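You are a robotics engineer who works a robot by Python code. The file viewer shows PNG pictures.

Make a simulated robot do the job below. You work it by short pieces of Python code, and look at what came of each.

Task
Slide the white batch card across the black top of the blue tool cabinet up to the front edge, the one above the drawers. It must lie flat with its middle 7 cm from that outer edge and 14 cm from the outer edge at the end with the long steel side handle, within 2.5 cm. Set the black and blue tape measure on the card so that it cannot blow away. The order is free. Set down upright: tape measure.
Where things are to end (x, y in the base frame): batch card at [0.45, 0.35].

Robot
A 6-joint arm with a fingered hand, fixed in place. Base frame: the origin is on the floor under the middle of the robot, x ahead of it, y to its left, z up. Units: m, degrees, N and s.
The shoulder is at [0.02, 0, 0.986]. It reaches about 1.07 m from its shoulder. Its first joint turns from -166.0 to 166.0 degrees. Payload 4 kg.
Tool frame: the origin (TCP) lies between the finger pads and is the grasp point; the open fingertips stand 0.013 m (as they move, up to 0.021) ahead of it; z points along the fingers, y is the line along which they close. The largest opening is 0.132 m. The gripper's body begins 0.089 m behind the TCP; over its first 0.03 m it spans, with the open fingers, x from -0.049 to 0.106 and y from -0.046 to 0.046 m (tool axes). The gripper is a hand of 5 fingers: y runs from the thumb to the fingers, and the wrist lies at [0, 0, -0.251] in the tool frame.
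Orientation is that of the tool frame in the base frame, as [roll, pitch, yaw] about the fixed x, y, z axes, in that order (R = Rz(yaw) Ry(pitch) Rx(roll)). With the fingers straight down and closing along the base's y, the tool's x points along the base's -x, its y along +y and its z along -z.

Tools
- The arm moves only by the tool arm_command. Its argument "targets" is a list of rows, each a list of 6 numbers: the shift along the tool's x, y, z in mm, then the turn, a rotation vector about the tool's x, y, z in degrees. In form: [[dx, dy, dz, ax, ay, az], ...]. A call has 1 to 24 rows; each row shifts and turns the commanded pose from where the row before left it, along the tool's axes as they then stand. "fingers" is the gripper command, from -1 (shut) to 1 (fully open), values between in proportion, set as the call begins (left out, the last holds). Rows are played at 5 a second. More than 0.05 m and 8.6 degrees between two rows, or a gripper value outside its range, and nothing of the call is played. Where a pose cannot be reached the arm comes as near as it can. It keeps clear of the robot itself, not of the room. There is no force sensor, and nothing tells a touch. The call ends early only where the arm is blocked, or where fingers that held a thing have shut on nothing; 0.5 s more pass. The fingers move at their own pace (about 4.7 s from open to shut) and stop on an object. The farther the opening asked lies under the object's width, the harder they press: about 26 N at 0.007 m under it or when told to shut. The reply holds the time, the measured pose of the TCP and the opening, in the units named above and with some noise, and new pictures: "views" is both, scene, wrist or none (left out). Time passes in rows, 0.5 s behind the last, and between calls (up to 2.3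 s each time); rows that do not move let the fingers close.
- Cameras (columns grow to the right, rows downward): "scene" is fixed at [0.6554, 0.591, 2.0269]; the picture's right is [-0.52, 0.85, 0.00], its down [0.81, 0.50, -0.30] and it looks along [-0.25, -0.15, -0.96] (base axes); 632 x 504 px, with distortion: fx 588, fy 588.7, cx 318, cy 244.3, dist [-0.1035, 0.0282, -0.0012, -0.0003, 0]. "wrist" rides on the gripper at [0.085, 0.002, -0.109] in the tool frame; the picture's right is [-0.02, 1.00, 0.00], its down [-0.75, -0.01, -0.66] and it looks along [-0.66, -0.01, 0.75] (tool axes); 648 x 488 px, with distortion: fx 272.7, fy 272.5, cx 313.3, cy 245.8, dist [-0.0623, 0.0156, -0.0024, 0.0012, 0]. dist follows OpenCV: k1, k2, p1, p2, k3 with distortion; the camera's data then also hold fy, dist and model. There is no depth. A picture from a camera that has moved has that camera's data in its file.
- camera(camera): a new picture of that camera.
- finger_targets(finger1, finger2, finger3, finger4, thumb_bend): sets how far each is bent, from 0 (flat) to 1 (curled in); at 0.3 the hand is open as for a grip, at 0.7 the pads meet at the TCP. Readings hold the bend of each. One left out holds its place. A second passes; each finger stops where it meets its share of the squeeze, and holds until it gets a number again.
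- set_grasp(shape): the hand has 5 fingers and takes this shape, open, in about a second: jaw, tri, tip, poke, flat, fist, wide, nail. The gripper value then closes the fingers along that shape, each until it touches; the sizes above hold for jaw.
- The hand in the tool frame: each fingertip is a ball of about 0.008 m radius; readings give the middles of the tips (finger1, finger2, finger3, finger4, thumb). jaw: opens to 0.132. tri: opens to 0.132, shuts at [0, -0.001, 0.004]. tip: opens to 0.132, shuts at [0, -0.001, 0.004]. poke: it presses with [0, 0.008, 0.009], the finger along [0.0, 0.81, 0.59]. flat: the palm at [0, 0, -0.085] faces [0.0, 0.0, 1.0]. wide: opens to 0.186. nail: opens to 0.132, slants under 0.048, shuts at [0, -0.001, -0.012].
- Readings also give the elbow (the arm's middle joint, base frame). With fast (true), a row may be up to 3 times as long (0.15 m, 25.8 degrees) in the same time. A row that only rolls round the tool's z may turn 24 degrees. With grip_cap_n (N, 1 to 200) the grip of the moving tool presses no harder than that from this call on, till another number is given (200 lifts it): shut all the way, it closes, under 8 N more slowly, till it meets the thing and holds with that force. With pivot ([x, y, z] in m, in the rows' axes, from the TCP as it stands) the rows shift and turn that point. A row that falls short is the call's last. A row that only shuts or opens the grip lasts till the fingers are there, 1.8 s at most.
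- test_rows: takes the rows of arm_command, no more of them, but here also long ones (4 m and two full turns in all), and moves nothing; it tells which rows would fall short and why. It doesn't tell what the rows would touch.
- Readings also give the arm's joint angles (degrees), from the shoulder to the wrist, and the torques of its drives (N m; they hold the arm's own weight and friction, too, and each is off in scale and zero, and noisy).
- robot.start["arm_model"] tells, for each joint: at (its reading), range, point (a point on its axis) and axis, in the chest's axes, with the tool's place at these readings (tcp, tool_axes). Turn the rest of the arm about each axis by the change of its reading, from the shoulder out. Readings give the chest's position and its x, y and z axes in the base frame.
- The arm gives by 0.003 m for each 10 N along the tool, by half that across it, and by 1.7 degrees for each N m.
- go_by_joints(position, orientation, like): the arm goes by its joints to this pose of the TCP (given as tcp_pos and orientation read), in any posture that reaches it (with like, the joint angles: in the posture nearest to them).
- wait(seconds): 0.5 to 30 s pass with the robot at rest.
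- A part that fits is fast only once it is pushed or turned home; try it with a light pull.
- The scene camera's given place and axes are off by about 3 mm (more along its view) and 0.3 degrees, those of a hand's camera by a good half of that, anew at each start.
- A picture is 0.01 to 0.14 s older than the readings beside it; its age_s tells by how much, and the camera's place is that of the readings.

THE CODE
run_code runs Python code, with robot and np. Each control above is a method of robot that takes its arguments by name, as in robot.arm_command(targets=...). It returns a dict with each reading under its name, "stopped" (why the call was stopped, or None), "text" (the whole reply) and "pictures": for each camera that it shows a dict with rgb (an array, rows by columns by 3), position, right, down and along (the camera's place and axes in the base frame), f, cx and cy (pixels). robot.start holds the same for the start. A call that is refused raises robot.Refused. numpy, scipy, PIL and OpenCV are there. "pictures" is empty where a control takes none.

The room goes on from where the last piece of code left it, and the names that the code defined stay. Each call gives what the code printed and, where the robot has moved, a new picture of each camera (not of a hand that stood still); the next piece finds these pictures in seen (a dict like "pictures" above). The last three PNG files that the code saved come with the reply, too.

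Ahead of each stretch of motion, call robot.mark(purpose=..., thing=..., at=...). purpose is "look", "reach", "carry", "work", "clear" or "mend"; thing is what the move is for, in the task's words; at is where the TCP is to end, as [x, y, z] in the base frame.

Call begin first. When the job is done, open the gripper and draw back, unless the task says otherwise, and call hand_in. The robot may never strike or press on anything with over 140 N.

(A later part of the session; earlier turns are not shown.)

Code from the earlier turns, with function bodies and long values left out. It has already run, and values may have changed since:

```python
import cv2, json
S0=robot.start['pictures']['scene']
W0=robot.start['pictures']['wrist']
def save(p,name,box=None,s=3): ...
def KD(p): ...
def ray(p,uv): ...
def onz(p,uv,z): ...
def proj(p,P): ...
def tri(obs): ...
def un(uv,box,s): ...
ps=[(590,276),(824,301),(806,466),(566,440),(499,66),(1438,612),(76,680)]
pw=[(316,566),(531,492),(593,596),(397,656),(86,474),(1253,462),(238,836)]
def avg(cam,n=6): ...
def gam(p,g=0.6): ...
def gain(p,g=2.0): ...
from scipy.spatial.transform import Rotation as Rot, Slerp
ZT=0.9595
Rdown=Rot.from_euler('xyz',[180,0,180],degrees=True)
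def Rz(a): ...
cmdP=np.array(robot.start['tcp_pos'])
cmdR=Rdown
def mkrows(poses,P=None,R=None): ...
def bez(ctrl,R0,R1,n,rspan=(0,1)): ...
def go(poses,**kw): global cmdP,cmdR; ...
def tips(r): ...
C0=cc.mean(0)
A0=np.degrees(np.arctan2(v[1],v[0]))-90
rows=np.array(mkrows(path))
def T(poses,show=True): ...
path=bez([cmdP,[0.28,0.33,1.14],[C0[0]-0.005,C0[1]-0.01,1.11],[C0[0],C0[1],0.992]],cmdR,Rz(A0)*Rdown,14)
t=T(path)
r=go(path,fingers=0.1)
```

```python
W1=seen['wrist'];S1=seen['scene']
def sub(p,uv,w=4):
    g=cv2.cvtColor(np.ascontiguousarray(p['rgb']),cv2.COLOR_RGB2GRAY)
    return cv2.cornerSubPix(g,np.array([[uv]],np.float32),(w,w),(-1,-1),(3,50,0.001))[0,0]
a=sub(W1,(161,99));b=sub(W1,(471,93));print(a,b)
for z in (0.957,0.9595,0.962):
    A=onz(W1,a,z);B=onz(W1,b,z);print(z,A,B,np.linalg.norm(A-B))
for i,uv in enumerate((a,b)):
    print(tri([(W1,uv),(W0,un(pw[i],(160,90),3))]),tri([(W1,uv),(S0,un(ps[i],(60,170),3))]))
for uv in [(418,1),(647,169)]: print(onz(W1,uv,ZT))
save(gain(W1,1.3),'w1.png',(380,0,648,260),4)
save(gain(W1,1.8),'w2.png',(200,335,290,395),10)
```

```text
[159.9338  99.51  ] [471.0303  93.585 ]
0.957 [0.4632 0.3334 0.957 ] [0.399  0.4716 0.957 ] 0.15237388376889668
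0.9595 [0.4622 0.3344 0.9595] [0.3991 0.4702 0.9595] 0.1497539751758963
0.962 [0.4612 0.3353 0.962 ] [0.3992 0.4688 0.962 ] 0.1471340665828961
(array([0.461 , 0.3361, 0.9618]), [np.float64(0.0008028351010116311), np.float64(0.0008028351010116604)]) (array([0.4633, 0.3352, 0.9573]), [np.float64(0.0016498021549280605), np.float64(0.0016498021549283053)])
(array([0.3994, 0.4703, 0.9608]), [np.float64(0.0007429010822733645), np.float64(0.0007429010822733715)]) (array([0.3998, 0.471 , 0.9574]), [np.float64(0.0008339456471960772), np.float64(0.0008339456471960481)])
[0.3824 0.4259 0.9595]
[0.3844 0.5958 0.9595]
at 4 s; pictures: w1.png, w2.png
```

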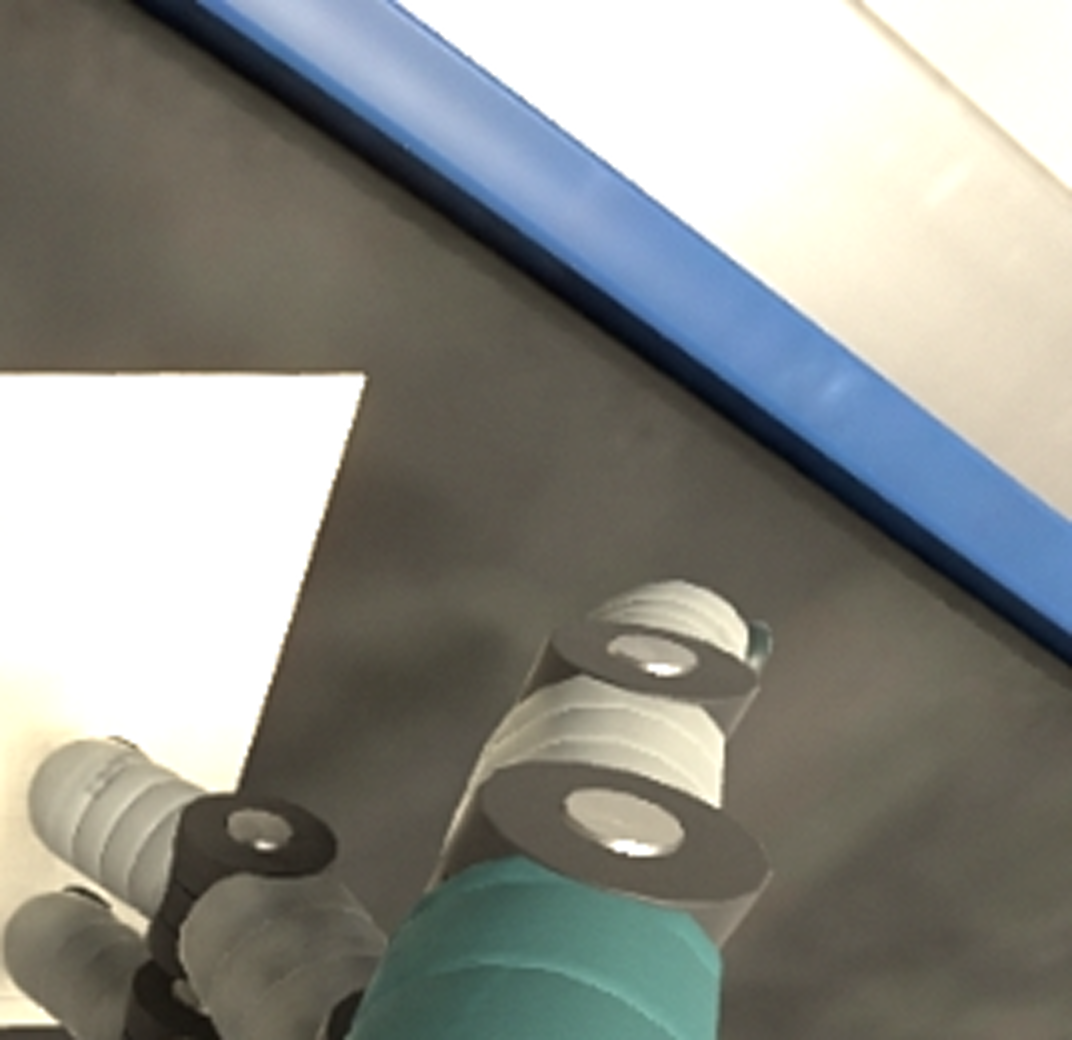

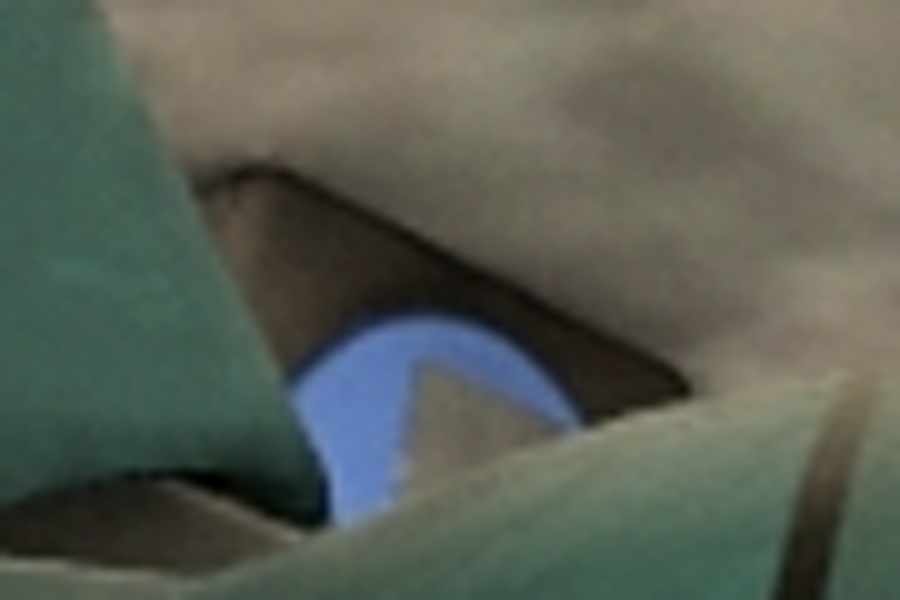

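```python
ZT=0.960
robot.mark(purpose='reach',thing='white batch card',at=[0.479,0.4258,0.9715])
r=go([([0.479,0.4258,z],cmdR) for z in (0.985,0.978,0.974,0.9715)]);print(tips(r))
```

```text
cmd [0.479  0.4258 0.9715] [ 180.        0.     -154.8363] stopped None
t: 5.3
tcp_pos: [0.4815, 0.4256, 0.9745]
orientation: [179.6, 0.1, -154.8]
gripper_width: 0.0725
shape: tri
bend: [0.07, 0.48, 0.48, 0.07, 0.48]
fingertips: [[0.0341, 0.0949, -0.0059], [0.0122, 0.0443, 0.0049], [-0.0119, 0.0435, 0.0051], [-0.0349, 0.0952, -0.0049], [0.0002, -0.046, 0.0032]]
joint angles: [-42.6, 33.8, 0.0, 81.4, -0.6, 64.6, -72.1]
joint torques: [-0.35, -18.8, 0.45, -4.39, 0.02, -0.03, 0.11]
[[0.4102 0.4969 0.981 ]
 [0.4516 0.4605 0.9699]
 [0.4737 0.4701 0.9697]
 [0.4726 0.5266 0.9801]
 [0.5009 0.3839 0.971 ]]
at 5 s; pictures: scene, wrist
```

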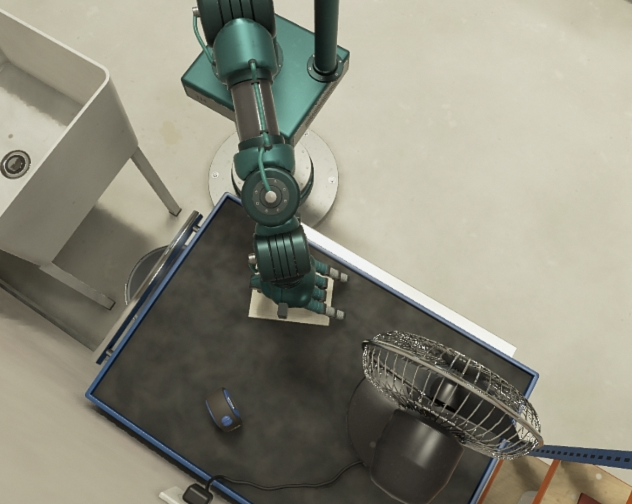

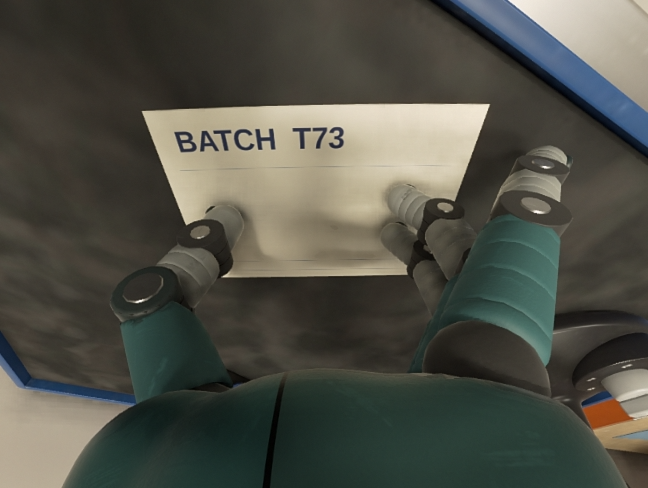

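```python
W2=seen['wrist']
robot.mark(purpose='work',thing='white batch card',at=[0.451,0.349,0.972])
path=bez([cmdP,[0.471,0.385,0.9718],[0.4505,0.349,0.9718]],cmdR,Rdown,13,rspan=(0,0.9))
r=go(path)
```

```text
cmd [0.4505 0.349  0.9718] [180.   0. 180.] stopped None
t: 8.4
tcp_pos: [0.4516, 0.3484, 0.9736]
orientation: [179.6, -0.1, -179.7]
gripper_width: 0.075
shape: tri
bend: [0.02, 0.47, 0.48, 0.02, 0.47]
fingertips: [[0.0351, 0.1012, -0.01], [0.0114, 0.045, 0.005], [-0.0122, 0.0449, 0.0044], [-0.0349, 0.1014, -0.0096], [-0.0001, -0.0466, 0.0033]]
joint angles: [-38.7, 25.2, 0.0, 96.7, -0.6, 58.0, -51.1]
joint torques: [1.01, -16.78, 0.54, -3.84, 0.15, 0.79, 0.17]
at 8 s; pictures: scene, wrist
```

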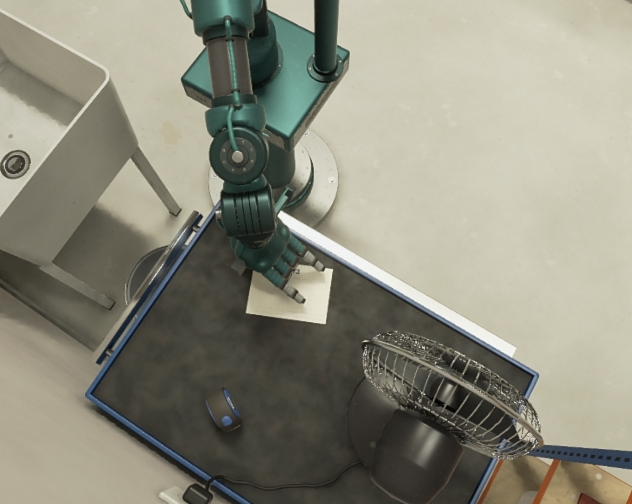

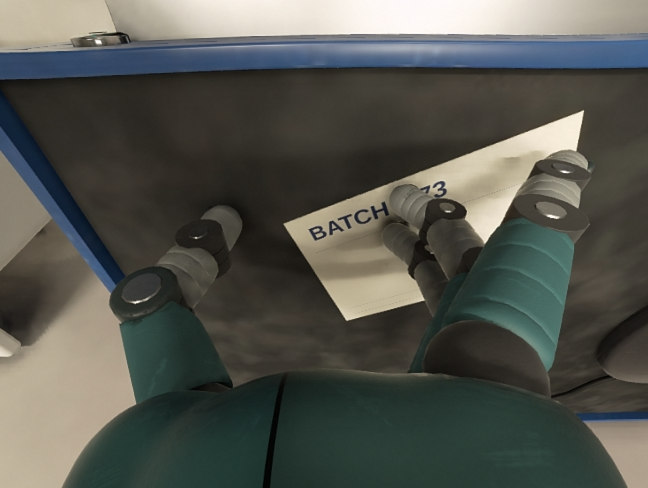

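```python
W3,_=avg('wrist',4);S3,_=avg('scene',3)
for uv in [(284,223),(584,110),(346,320)]:
    q=sub(W3,uv);print(q,onz(W3,q,0.9605))
for uv in [(333,269),(326,324),(246,313)]:
    q=sub(S3,uv,3);print(q,onz(S3,q,0.9605))
save(W3,'a.png',(360,165,490,290),8)
save(gain(W3,1.4),'b.png',(160,185,270,285),8)
save(gain(W3,1.2),'c.png',(505,125,615,235),8)
```

```text
None
None
[282.8106 223.4566] [0.4587 0.3317 0.9605]
[583.4662 109.629 ] [0.3993 0.4683 0.9605]
[346.1934 320.4276] [0.5558 0.3738 0.9605]
[332.6328 268.7401] [0.401  0.4672 0.9605]
[325.1799 323.5473] [0.4966 0.509  0.9605]
[245.2485 312.4715] [0.5561 0.3732 0.9605]
at 8 s; pictures: a.png, b.png, c.png
```

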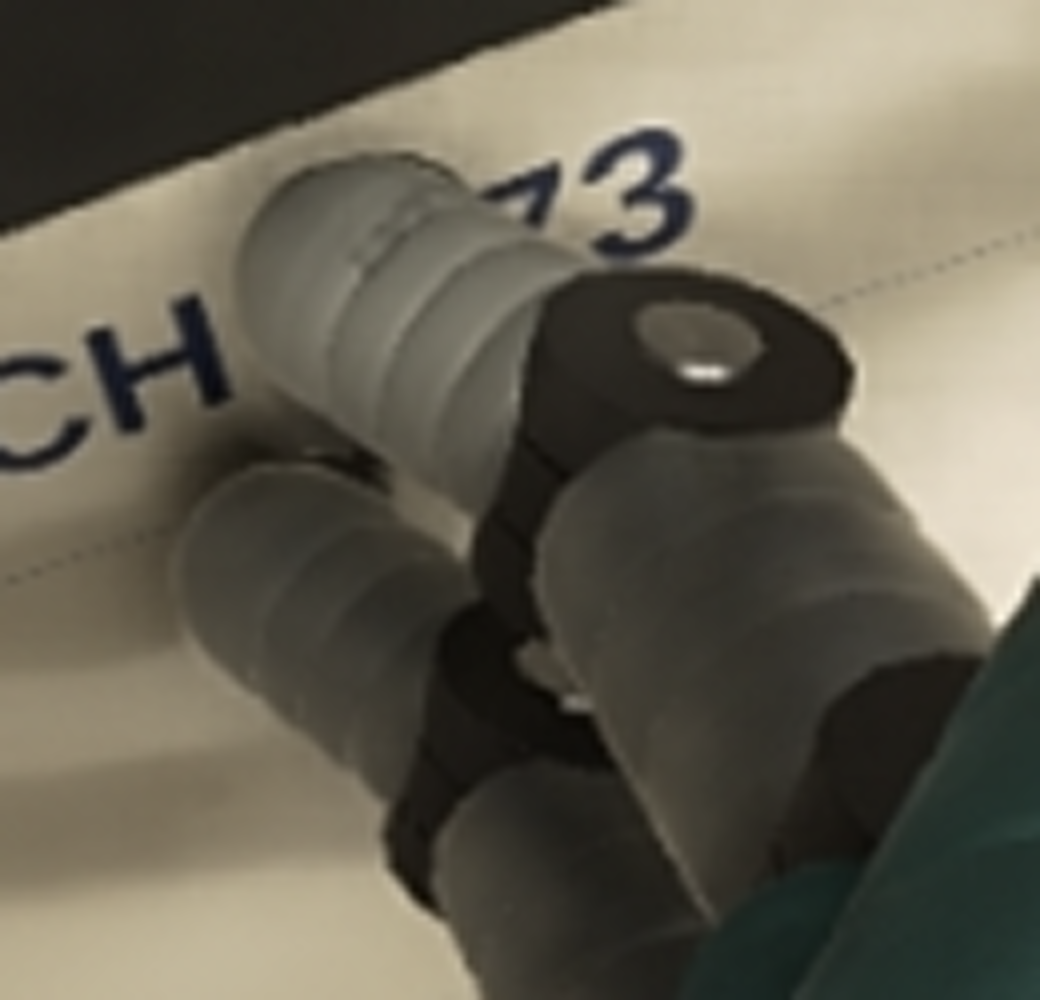

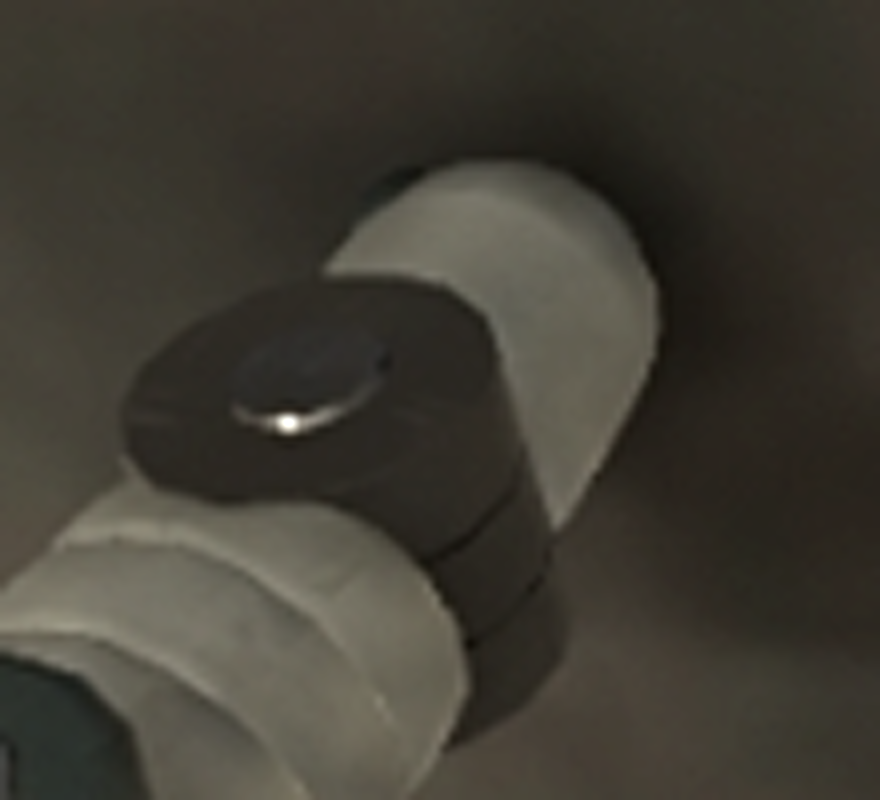

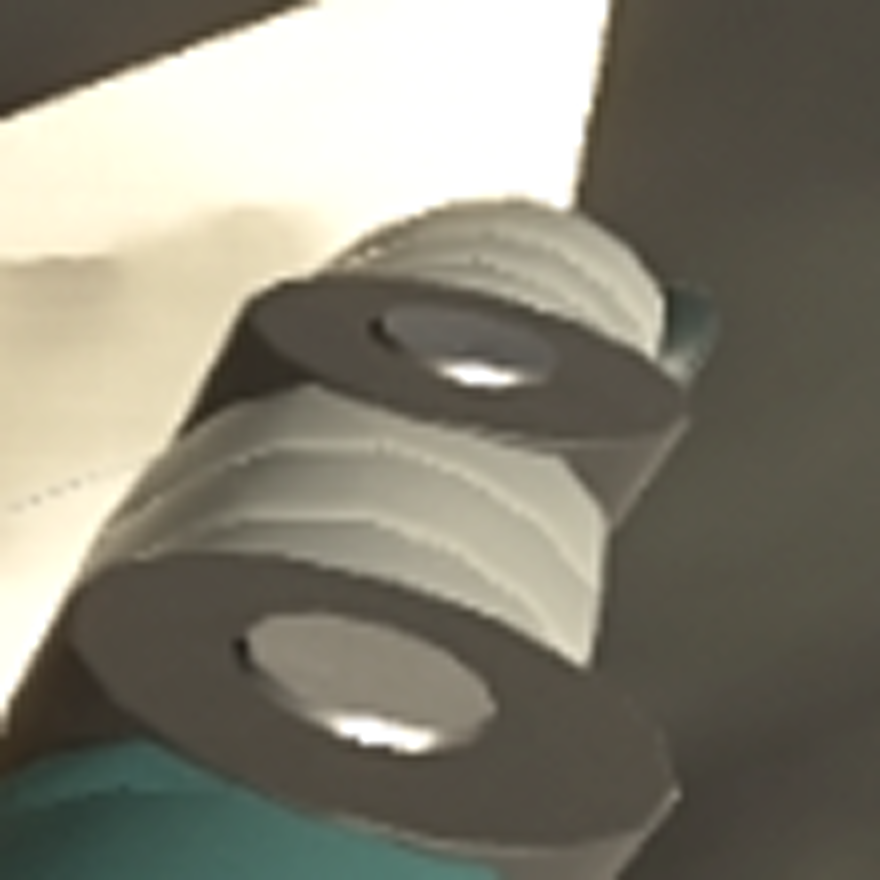

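```python
C1=np.array([0.478,0.4205,0.9605]);A1=23.6
Rt=Rot.from_euler('x',-10,degrees=True)*Rdown
pad=np.array([0,0.095,-0.0055])
Ph=C1+[0,0,0.008+0.02]-Rt.apply(pad);print(Ph)
path=bez([cmdP,cmdP+[0,0,0.022],Ph],cmdR,Rt,5,rspan=(0.15,1))
t=T(path);assert 'every row' in t['text']
robot.mark(purpose='mend',thing='white batch card',at=[float(v) for v in Ph-[0,0,0.023]])
r=go(path)
r=robot.finger_targets(finger1=0.07,finger2=0.07,finger3=0.07,finger4=0.07,thumb_bend=0.1);print(r['text']);print(tips(r))
```

```text
[0.478  0.326  0.9996]
every row is in reach
cmd [0.478  0.326  0.9996] [-170.    0. -180.] stopped None
t: 9.9
tcp_pos: [0.4781, 0.3269, 0.9991]
orientation: [-170.3, -0.2, -179.9]
gripper_width: 0.0736
shape: tri
bend: [0.02, 0.48, 0.48, 0.02, 0.48]
fingertips: [[0.0351, 0.1012, -0.01], [0.0115, 0.0437, 0.0053], [-0.012, 0.0435, 0.005], [-0.0349, 0.1014, -0.0096], [-0.0001, -0.0466, 0.0033]]
joint angles: [-41.7, 28.7, 0.0, 87.3, 20.7, 69.4, -67.4]
joint torques: [-0.46, -21.61, 0.1, -5.55, 0.21, 0.09, 0.12]
t: 11.2
tcp_pos: [0.4782, 0.3269, 0.9991]
orientation: [-170.2, -0.1, -179.9]
gripper_width: 0.1566
shape: fingers
bend: [0.03, 0.25, 0.24, 0.03, 0.34]
fingertips: [[0.0351, 0.0991, -0.0088], [0.0123, 0.08, -0.001], [-0.0116, 0.0809, -0.0006], [-0.0345, 0.0992, -0.0091], [0.0, -0.0676, 0.0027]]
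joint angles: [-41.7, 28.7, 0.0, 87.3, 20.8, 69.4, -67.5]
joint torques: [-0.26, -21.2, 0.37, -5.55, 0.15, 0.2, 0.12]
elbow: [0.2091, 0.1717, 1.3666]
chest position: [0.0, -0.0002, 0.9856]
chest axes: [[1.0, 0.0, 0.0], [0.0, 1.0, 0.0], [0.0, 0.0, 1.0]]
[[0.4429 0.426  0.991 ]
 [0.4657 0.4059 0.9865]
 [0.4896 0.4067 0.9859]
 [0.5125 0.4263 0.9911]
 [0.4783 0.2598 1.0079]]
at 11 s; pictures: scene, wrist
```

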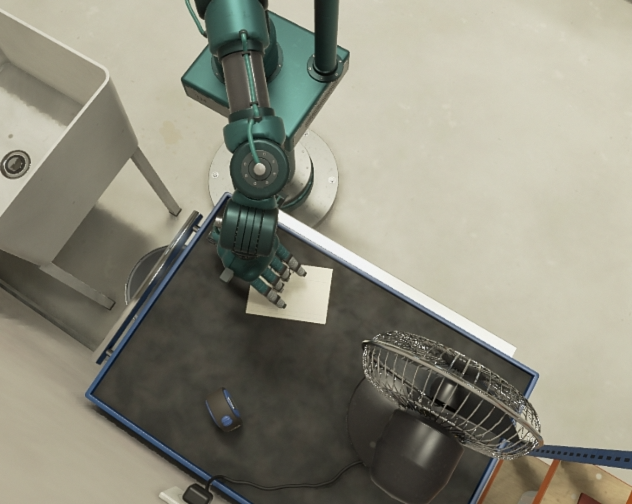

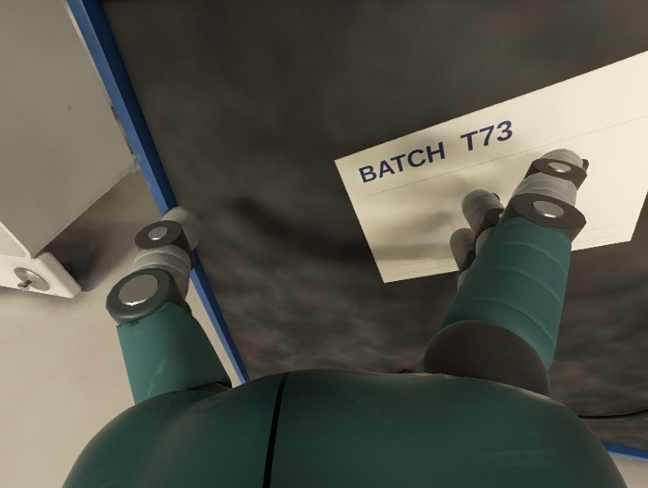

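```python
r=robot.camera(camera='wrist');print(r['text']);W4=r['pictures']['wrist'];save(W4,'a.png',None,1.5)
print(robot.test_rows(targets=[[0,0,0,0,0,0]])['text'])
for uv in [(334,160),(385,282),(631,240)]:
    q=sub(W4,uv);print(q,onz(W4,q,0.9605))
```

```text
taken
every row is in reach
fingertips at the last pose, as now bent (base frame): [[0.444, 0.425, 0.991], [0.467, 0.405, 0.986], [0.491, 0.406, 0.986], [0.514, 0.425, 0.991], [0.48, 0.258, 1.008]]
[333.7281 160.181 ] [0.4595 0.33   0.9605]
[383.7589 282.5787] [0.5567 0.3723 0.9605]
[629.7604 240.408 ] [0.4975 0.5092 0.9605]
at 11 s; pictures: scene, wrist, a.png
```

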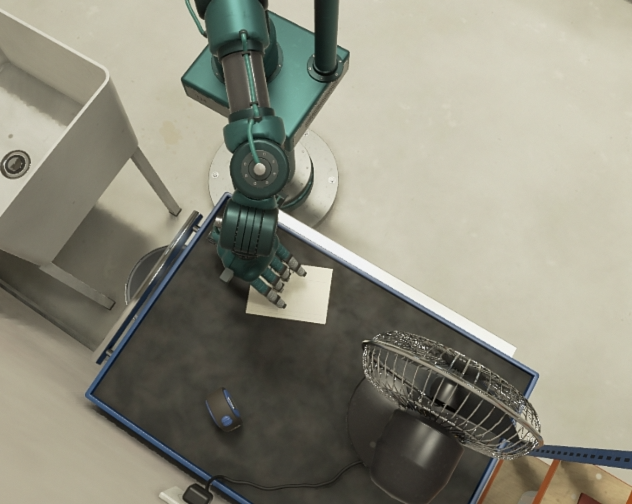

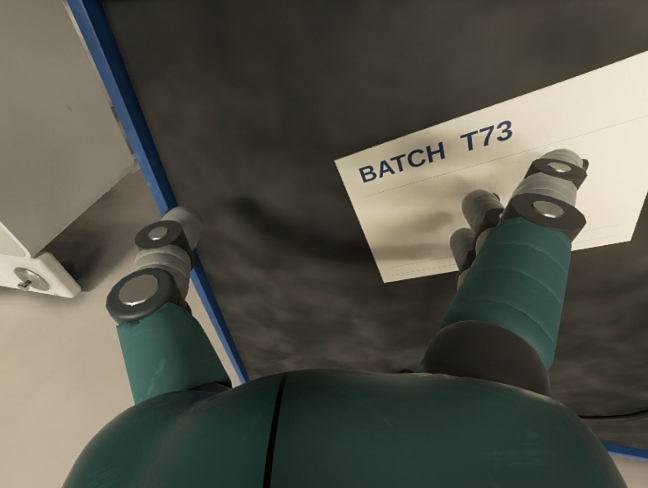

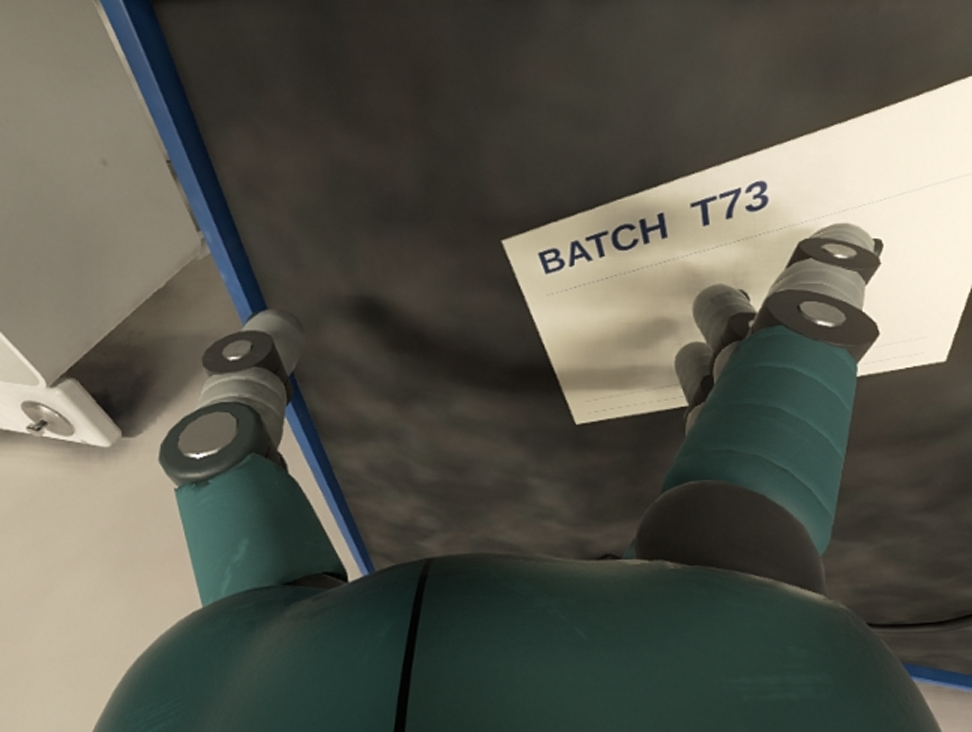

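```python
P=cmdP.copy()
r=go([(P+[0,-0.001*k,-0.011*k],cmdR) for k in (0.3,0.7,1)]);print(tips(r))
```

```text
cmd [0.478  0.325  0.9886] [-170.    0. -180.] stopped None
t: 12.4
tcp_pos: [0.4787, 0.3264, 0.9874]
orientation: [-170.4, 0.0, -179.9]
gripper_width: 0.1764
shape: fingers
bend: [0.04, 0.09, 0.09, 0.04, 0.06]
fingertips: [[0.0351, 0.0991, -0.0088], [0.0118, 0.0957, -0.0067], [-0.0124, 0.0962, -0.0074], [-0.0345, 0.0992, -0.0091], [0.0001, -0.0891, -0.0054]]
joint angles: [-41.4, 29.2, 0.0, 88.3, 19.5, 67.9, -66.4]
joint torques: [-0.15, -21.3, 0.55, -5.6, 0.1, 0.12, 0.15]
[[0.4434 0.4255 0.9795]
 [0.4667 0.4219 0.978 ]
 [0.4909 0.4225 0.9787]
 [0.513  0.4258 0.9798]
 [0.4788 0.2394 1.0076]]
at 12 s; pictures: scene, wrist
```

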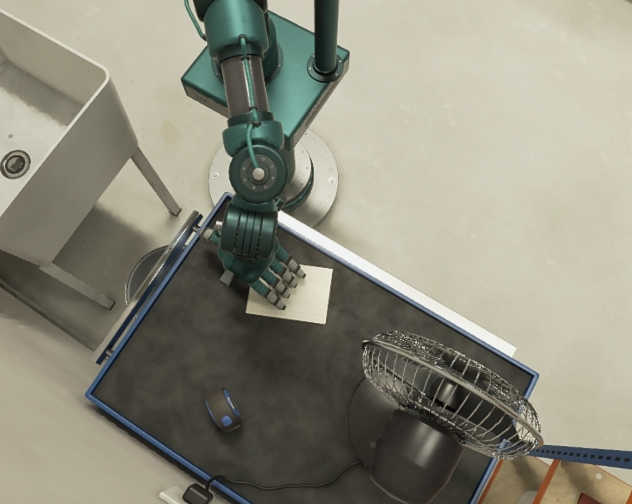

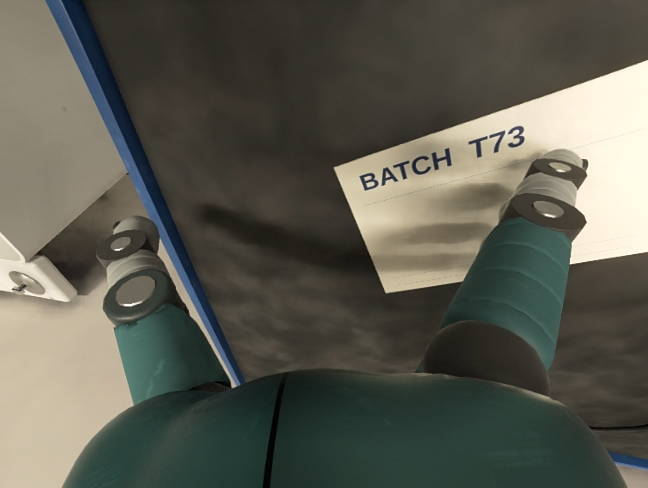

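```python
P=cmdP.copy()
r=go([(P+[0,-0.002*k,-0.014*k],cmdR) for k in (0.35,0.65,0.85,1)]);print(tips(r))
```

```text
cmd [0.478  0.323  0.9746] [-170.    0. -180.] stopped None
t: 13.7
tcp_pos: [0.4793, 0.3235, 0.9741]
orientation: [-170.6, -0.1, -179.9]
gripper_width: 0.1778
shape: fingers
bend: [0.03, 0.07, 0.02, 0.03, 0.06]
fingertips: [[0.0345, 0.1001, -0.0096], [0.0117, 0.0974, -0.0077], [-0.012, 0.102, -0.0119], [-0.0353, 0.0997, -0.0098], [0.0001, -0.0891, -0.0054]]
joint angles: [-40.8, 29.5, 0.0, 90.1, 17.4, 65.7, -64.8]
joint torques: [0.16, -20.09, 0.66, -5.18, 0.0, 0.17, 0.18]
[[0.4446 0.4238 0.9673]
 [0.4674 0.4208 0.9658]
 [0.4911 0.4261 0.9692]
 [0.5144 0.4235 0.9674]
 [0.4794 0.2365 0.994 ]]
at 14 s; pictures: scene, wrist
```

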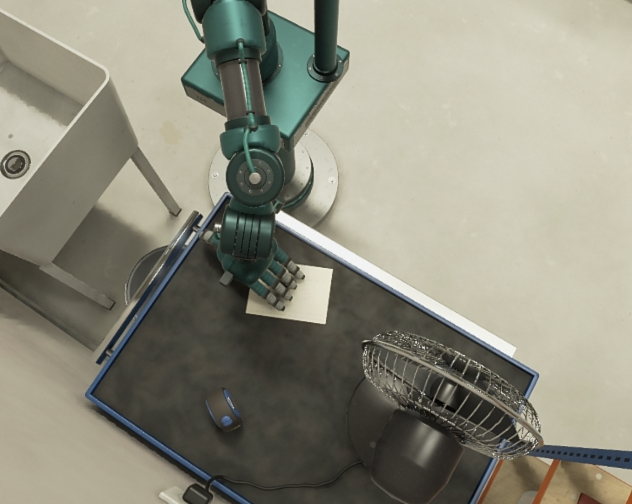

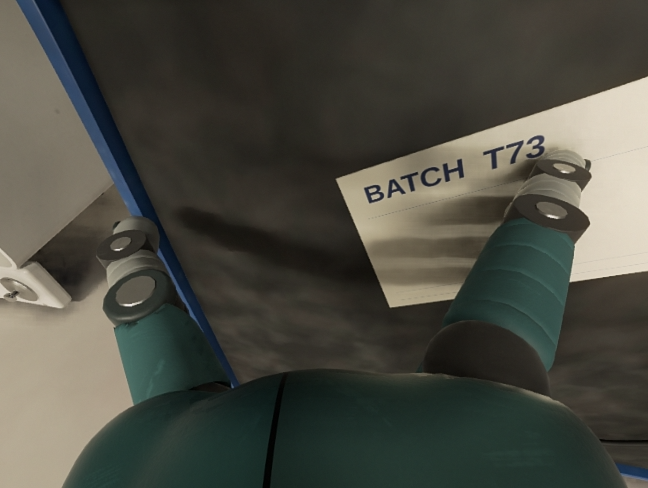

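```python
W5=seen['wrist']
Pp=cmdP.copy()-[0,0,0.002];Rp=cmdR;C1=np.array([0.4783,0.4198,0.9605]);G=np.array([0.4495,0.3495,0.9605])
def slide(u):
    a=-A1*min(1,u*1.05)
    return (C1+(G-C1)*u+Rz(a).apply(Pp-C1),Rz(a)*Rp)
t=T([slide(u) for u in np.linspace(0,1,10)]);assert 'every row' in t['text'];print(t['text'])
robot.mark(purpose='work',thing='white batch card',at=[float(v) for v in slide(1)[0]])
r=go([slide(u) for u in (0,0.03,0.09,0.17,0.25,0.33)]);print(tips(r))
```

```text
every row is in reach
every row is in reach
fingertips at the last pose, as now bent (base frame): [[0.42, 0.367, 0.965], [0.44, 0.354, 0.963], [0.464, 0.35, 0.966], [0.484, 0.339, 0.965], [0.377, 0.181, 0.993]]
cmd [0.4547 0.3008 0.9726] [-170.        0.      171.8226] stopped None
t: 15.5
tcp_pos: [0.4562, 0.2993, 0.9735]
orientation: [-170.8, 0.0, 171.8]
gripper_width: 0.1761
shape: fingers
bend: [0.05, 0.06, 0.03, 0.04, 0.06]
fingertips: [[0.0357, 0.099, -0.0099], [0.0115, 0.0983, -0.0094], [-0.0126, 0.1008, -0.011], [-0.035, 0.1001, -0.0109], [0.0001, -0.0891, -0.0054]]
joint angles: [-39.7, 26.1, 0.0, 96.1, 14.4, 64.1, -54.6]
joint torques: [-0.61, -18.75, 0.79, -4.84, 0.0, 0.33, 0.09]
[[0.435  0.4027 0.9674]
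 [0.4589 0.3985 0.9671]
 [0.4831 0.3977 0.9682]
 [0.5052 0.3938 0.9683]
 [0.4437 0.2131 0.9931]]
at 15 s; pictures: scene, wrist
```

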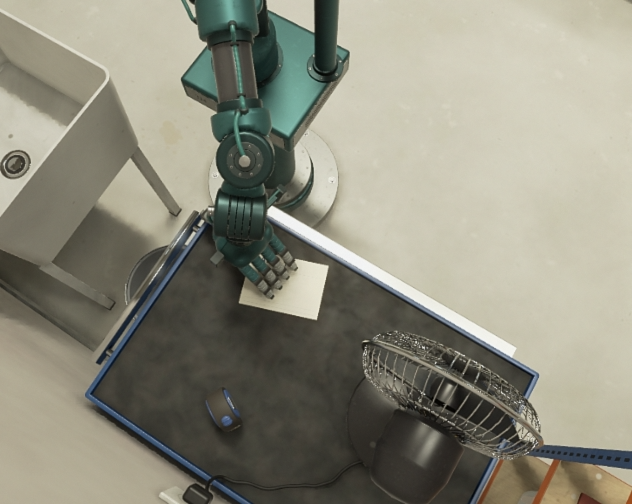

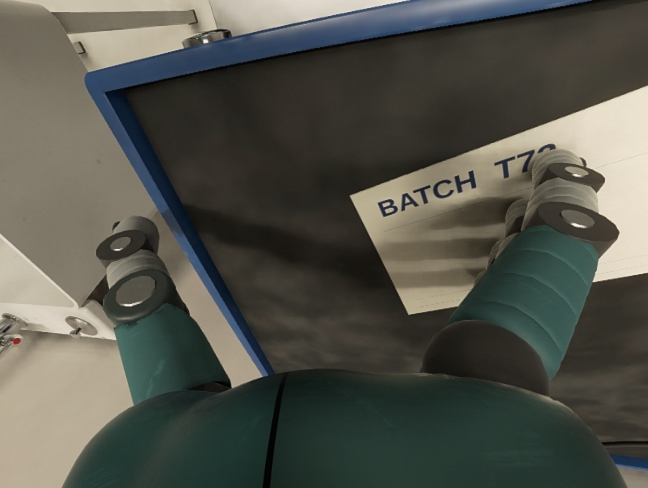

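```python
M=np.array([[-0.0525,-0.074],[-0.0525,0.074],[0.0525,0.074],[0.0525,-0.074]])
def fitcard(obs):
    X=np.array([onz(p,sub(p,uv,3),0.9605)[:2] for p,uv,i in obs]);m=M[[i for _,_,i in obs]]
    a=X-X.mean(0);b=m-m.mean(0)
    th=np.arctan2((b[:,0]*a[:,1]-b[:,1]*a[:,0]).sum(),(a*b).sum());R=np.array([[np.cos(th),-np.sin(th)],[np.sin(th),np.cos(th)]])
    c=X.mean(0)-R@m.mean(0);print(X,'\ncentre',c,'angle',np.degrees(th),'res',np.abs(X-c-m@R.T).max());return c,np.degrees(th)
W6=seen['wrist'];S6=seen['scene']
c,a=fitcard([(W6,(350,195),0),(W6,(409,314),3),(S6,(328,265),1),(S6,(317,319),2),(S6,(239,303),3)])
for uv in [(85,73),(124,91)]: print(onz(W6,uv,0.968),onz(W6,uv,0.96))
print(tri([(W6,(85,73)),(S0,un(ps[4],(60,170),3))]))
```

```text
[[0.4468 0.317 ]
 [0.5464 0.3515]
 [0.3998 0.457 ]
 [0.4988 0.4912]
 [0.5475 0.352 ]] 
centre [0.4731 0.4043] angle 18.950041026123376 res 0.0007305602014407199
[0.3743 0.2113 0.968 ] [0.3742 0.2029 0.96  ]
[0.3837 0.2259 0.968 ] [0.3842 0.2186 0.96  ]
(array([0.3761, 0.2097, 0.9652]), [np.float64(0.001988692637199763), np.float64(0.0019886926371998465)])
at 15 s; pictures: none, as the robot has not moved
```

```python
Pp=cmdP.copy()-[0,0,0.0003];Rp=cmdR;C1=np.r_[c,0.9605];A1=a+0.5;G=np.array([0.4485,0.349,0.9605])
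us=[(lambda x:x*x*(3-2*x))(i/10) for i in range(1,11)]
robot.mark(purpose='work',thing='white batch card',at=[float(v) for v in slide(1)[0]])
r=go([slide(u) for u in us]);print(tips(r))
```

```text
cmd [0.3967 0.2575 0.9723] [-170.        0.      152.3726] stopped None
t: 18.0
tcp_pos: [0.3987, 0.2572, 0.9745]
orientation: [-170.7, 0.0, 152.4]
gripper_width: 0.1778
shape: fingers
bend: [0.02, 0.07, 0.01, 0.01, 0.06]
fingertips: [[0.0351, 0.1009, -0.0103], [0.0123, 0.0979, -0.0078], [-0.0117, 0.1021, -0.0108], [-0.0346, 0.1014, -0.0107], [0.0001, -0.0891, -0.0054]]
joint angles: [-37.8, 18.8, 0.0, 107.9, 8.1, 61.4, -31.5]
joint torques: [1.18, -14.82, 0.39, -3.72, 0.23, 0.81, 0.11]
[[0.4145 0.3632 0.9684]
 [0.4331 0.3496 0.9664]
 [0.4566 0.3426 0.9687]
 [0.4765 0.3314 0.9687]
 [0.3583 0.1801 0.9942]]
at 18 s; pictures: scene, wrist
```

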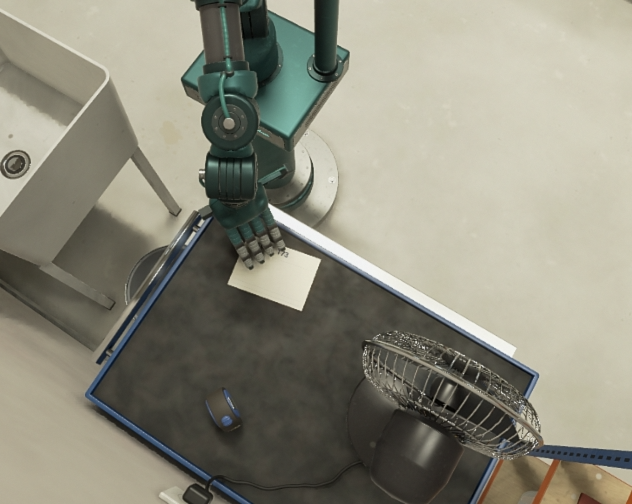

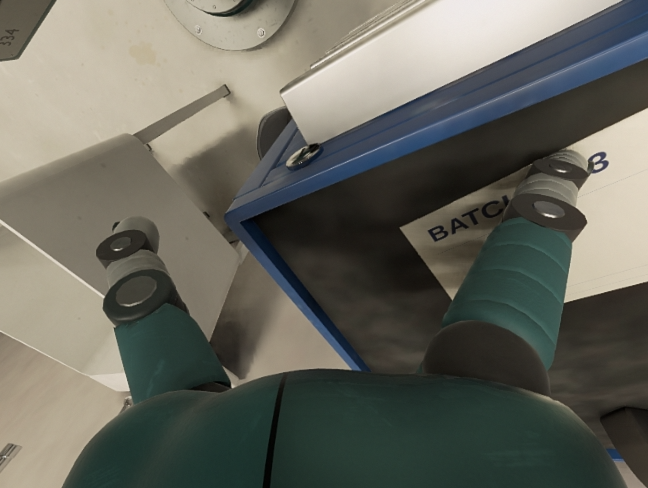

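```python
W7=seen['wrist'];S7=seen['scene']
c,a=fitcard([(W7,(400,227),0),(S7,(321,259),1),(S7,(302,310),2),(S7,(228,284),3)])
save(S7,'a.png',(190,180,350,330),6);save(gain(W7,1.2),'b.png',(380,100,648,330),4)
```

```text
[[0.4243 0.2944]
 [0.397  0.4385]
 [0.4995 0.4587]
 [0.5285 0.314 ]] 
centre [0.4623 0.3764] angle 10.98492049578456 res 0.0006404352130746083
at 18 s; pictures: a.png, b.png
```

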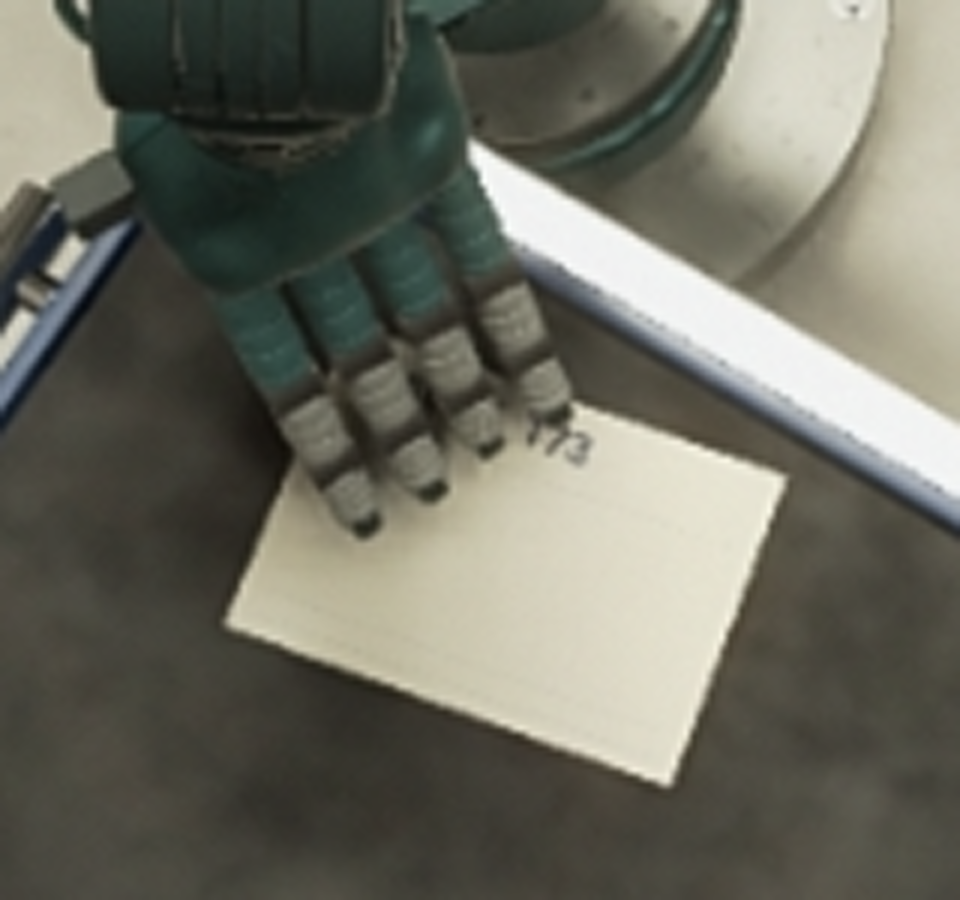

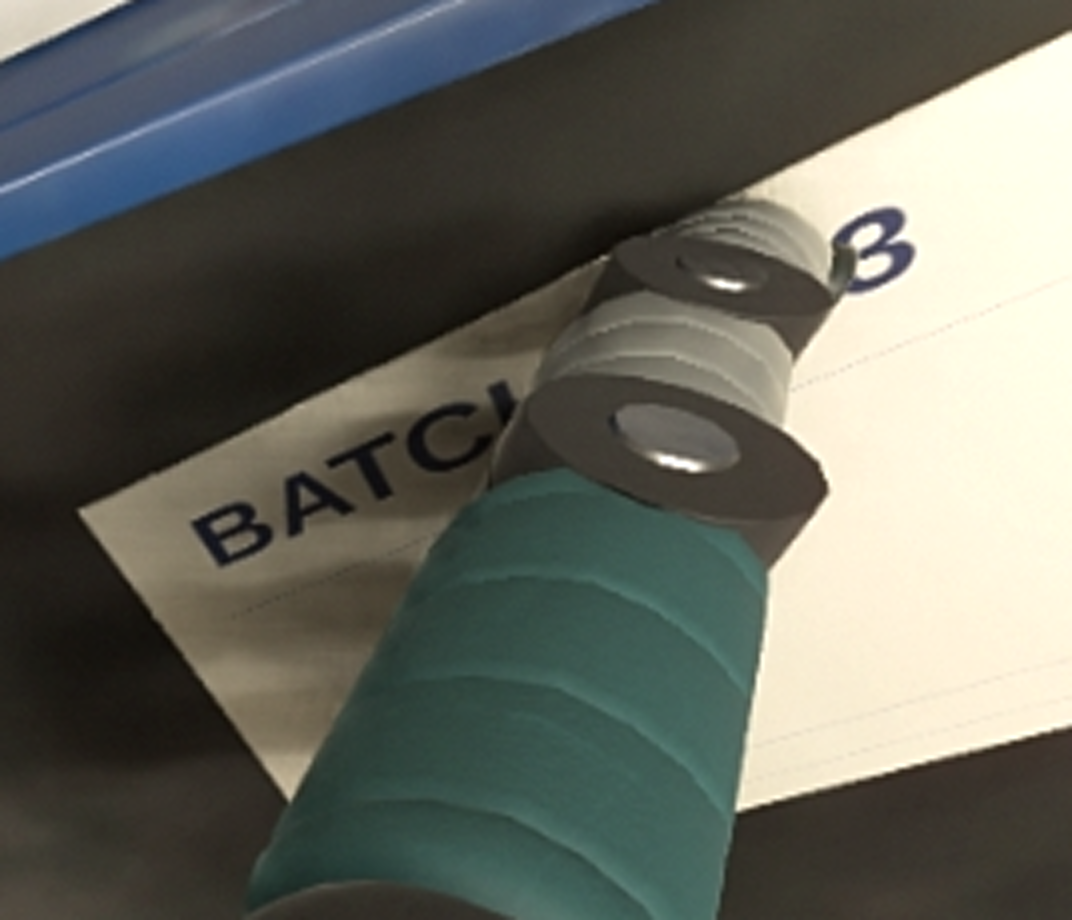

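```python
pad=np.array([0,0.0995,-0.009])
Rn=Rz(3)*Rt
Pn=np.r_[c+[0.003,0.02],0]-Rn.apply(pad);Pn[2]=0.9736
padnow=cmdP+cmdR.apply(pad);padnew=Pn+Rn.apply(pad)
pp=bez([padnow,padnow+[0,0,0.024],padnew+[0,0,0.024],padnew],cmdR,Rn,11,rspan=(0.15,0.85))
path=[(p-R.apply(pad),R) for p,R in pp]
print(np.array([p for p,_ in pp]),np.linalg.norm(np.array(mkrows(path))[:,3:],axis=1).max())
t=T(path);assert 'every row' in t['text']
robot.mark(purpose='mend',thing='white batch card',at=[float(v) for v in Pn])
r=go(path,views='both');print(tips(r));W8=r['pictures']['wrist'];S8=r['pictures']['scene']
Pp=cmdP.copy();Rp=cmdR;C1=np.r_[c,0.9605];A1=a;G=np.array([0.449,0.350,0.9605])
robot.mark(purpose='work',thing='white batch card',at=[float(v) for v in slide(1)[0]])
r=go([slide(u) for u in (0.04,0.12,0.21,0.3,0.39,0.48,0.57,0.66,0.75,0.84,0.93,1)]);print(tips(r))
save(W8,'a.png',None,1)
```

```text
[[0.4429 0.3458 0.9656]
 [0.4434 0.347  0.97  ]
 [0.4452 0.351  0.9755]
 [0.4482 0.3578 0.9798]
 [0.452  0.3663 0.9821]
 [0.456  0.3754 0.9824]
 [0.4598 0.384  0.9806]
 [0.4629 0.391  0.9767]
 [0.4648 0.3951 0.9714]
 [0.4653 0.3963 0.9669]
 [0.4653 0.3964 0.9652]] 5.932841102713759
every row is in reach
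cmd [0.4705 0.297  0.9736] [-170.    0. -177.] stopped None
t: 20.9
tcp_pos: [0.4703, 0.2975, 0.9748]
orientation: [-170.7, -0.1, -177.3]
gripper_width: 0.1824
shape: fingers
bend: [0.0, 0.06, 0.0, 0.01, 0.06]
fingertips: [[0.0344, 0.1049, -0.0147], [0.0123, 0.0979, -0.0078], [-0.0122, 0.1016, -0.0128], [-0.0346, 0.1014, -0.0107], [0.0001, -0.0891, -0.0054]]
joint angles: [-39.4, 26.6, 0.0, 95.1, 16.5, 62.9, -67.9]
joint torques: [0.55, -18.82, 0.47, -4.53, 0.21, 0.19, 0.17]
[[0.4309 0.4017 0.9724]
 [0.4534 0.3947 0.9667]
 [0.4777 0.4003 0.971 ]
 [0.5001 0.4008 0.9689]
 [0.4743 0.2105 0.9945]]
cmd [0.4419 0.2705 0.9736] [-170.        0.      172.0151] stopped None
t: 23.6
tcp_pos: [0.4439, 0.2717, 0.9754]
orientation: [-170.4, 0.0, 172.1]
gripper_width: 0.1824
shape: fingers
bend: [0.0, 0.06, 0.0, 0.0, 0.06]
fingertips: [[0.0344, 0.1049, -0.0147], [0.0125, 0.0986, -0.0086], [-0.012, 0.1032, -0.0114], [-0.0347, 0.1034, -0.0133], [0.0001, -0.0891, -0.0054]]
joint angles: [-38.3, 22.9, 0.0, 101.3, 14.2, 62.0, -56.0]
joint torques: [-0.15, -17.39, 0.21, -4.74, 0.03, 0.49, 0.11]
[[0.4244 0.3813 0.9724]
 [0.4451 0.3711 0.9674]
 [0.47   0.3727 0.9694]
 [0.4926 0.3701 0.9713]
 [0.4318 0.1856 0.9956]]
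at 24 s; pictures: scene, wrist, a.png
```

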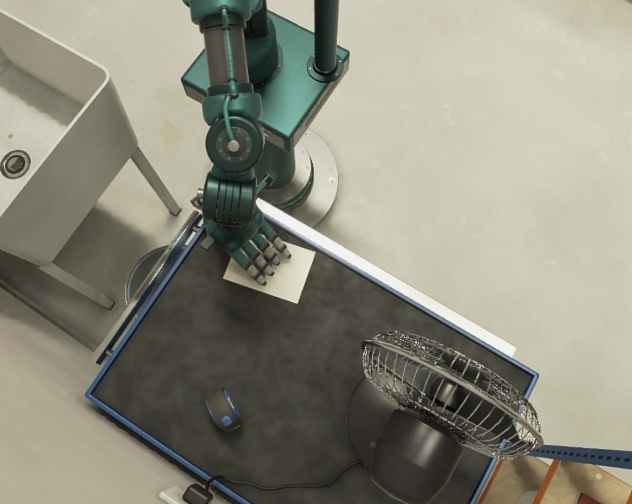

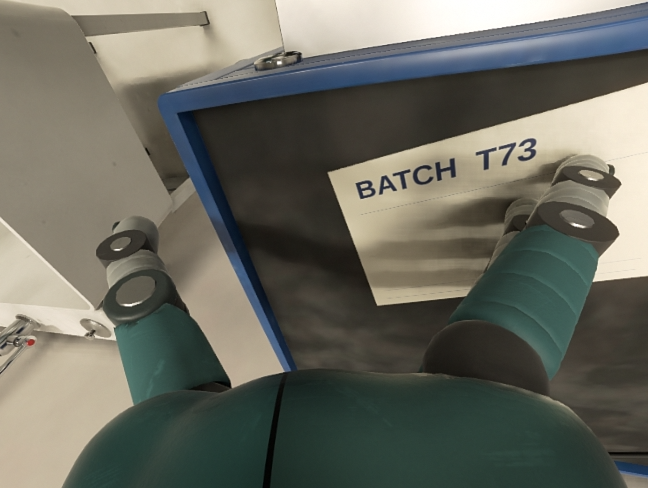

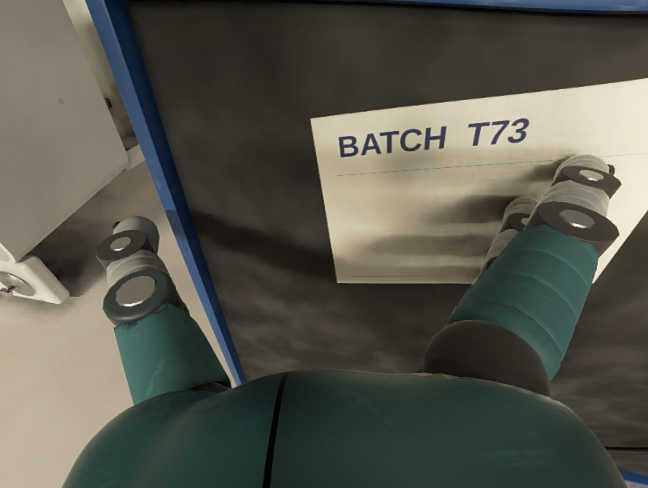

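```python
W9=seen['wrist'];S9=seen['scene']
c,a=fitcard([(W9,(327,172),0),(W9,(377,305),3),(S9,(315,251),1),(S9,(298,303),2),(S9,(222,278),3)])
```

```text
[[0.42   0.2786]
 [0.5239 0.3017]
 [0.3888 0.4217]
 [0.4921 0.4448]
 [0.5238 0.3002]] 
centre [0.4563 0.3616] angle 12.432427154905566 res 0.0010454458261792143
at 24 s; pictures: none, as the robot has not moved
```

```python
Pp=cmdP.copy();Rp=cmdR;C1=np.array([0.457,0.372,0.9605]);A1=8;G=C1+[-0.003,-0.018,0]
robot.mark(purpose='work',thing='white batch card',at=[float(v) for v in slide(1)[0]])
r=go([slide(u) for u in (0.1,0.27,0.45,0.63,0.8,0.93,1)]);print(tips(r))
```

```text
cmd [0.4249 0.2556 0.9736] [-170.        0.      164.0151] stopped None
t: 25.5
tcp_pos: [0.4266, 0.2566, 0.9749]
orientation: [-170.4, -0.1, 164.4]
gripper_width: 0.1824
shape: fingers
bend: [0.0, 0.05, 0.0, 0.0, 0.06]
fingertips: [[0.0344, 0.1049, -0.0147], [0.0116, 0.0985, -0.0088], [-0.0129, 0.1031, -0.0129], [-0.0347, 0.1034, -0.0133], [0.0001, -0.0891, -0.0054]]
joint angles: [-37.2, 21.0, 0.0, 104.5, 12.0, 61.7, -47.4]
joint torques: [0.52, -16.82, 0.72, -4.42, 0.16, 0.32, 0.16]
[[0.4219 0.3678 0.972 ]
 [0.4419 0.3547 0.9672]
 [0.4669 0.3531 0.9704]
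 [0.488  0.3476 0.9707]
 [0.4032 0.1729 0.9951]]
at 26 s; pictures: scene, wrist
```

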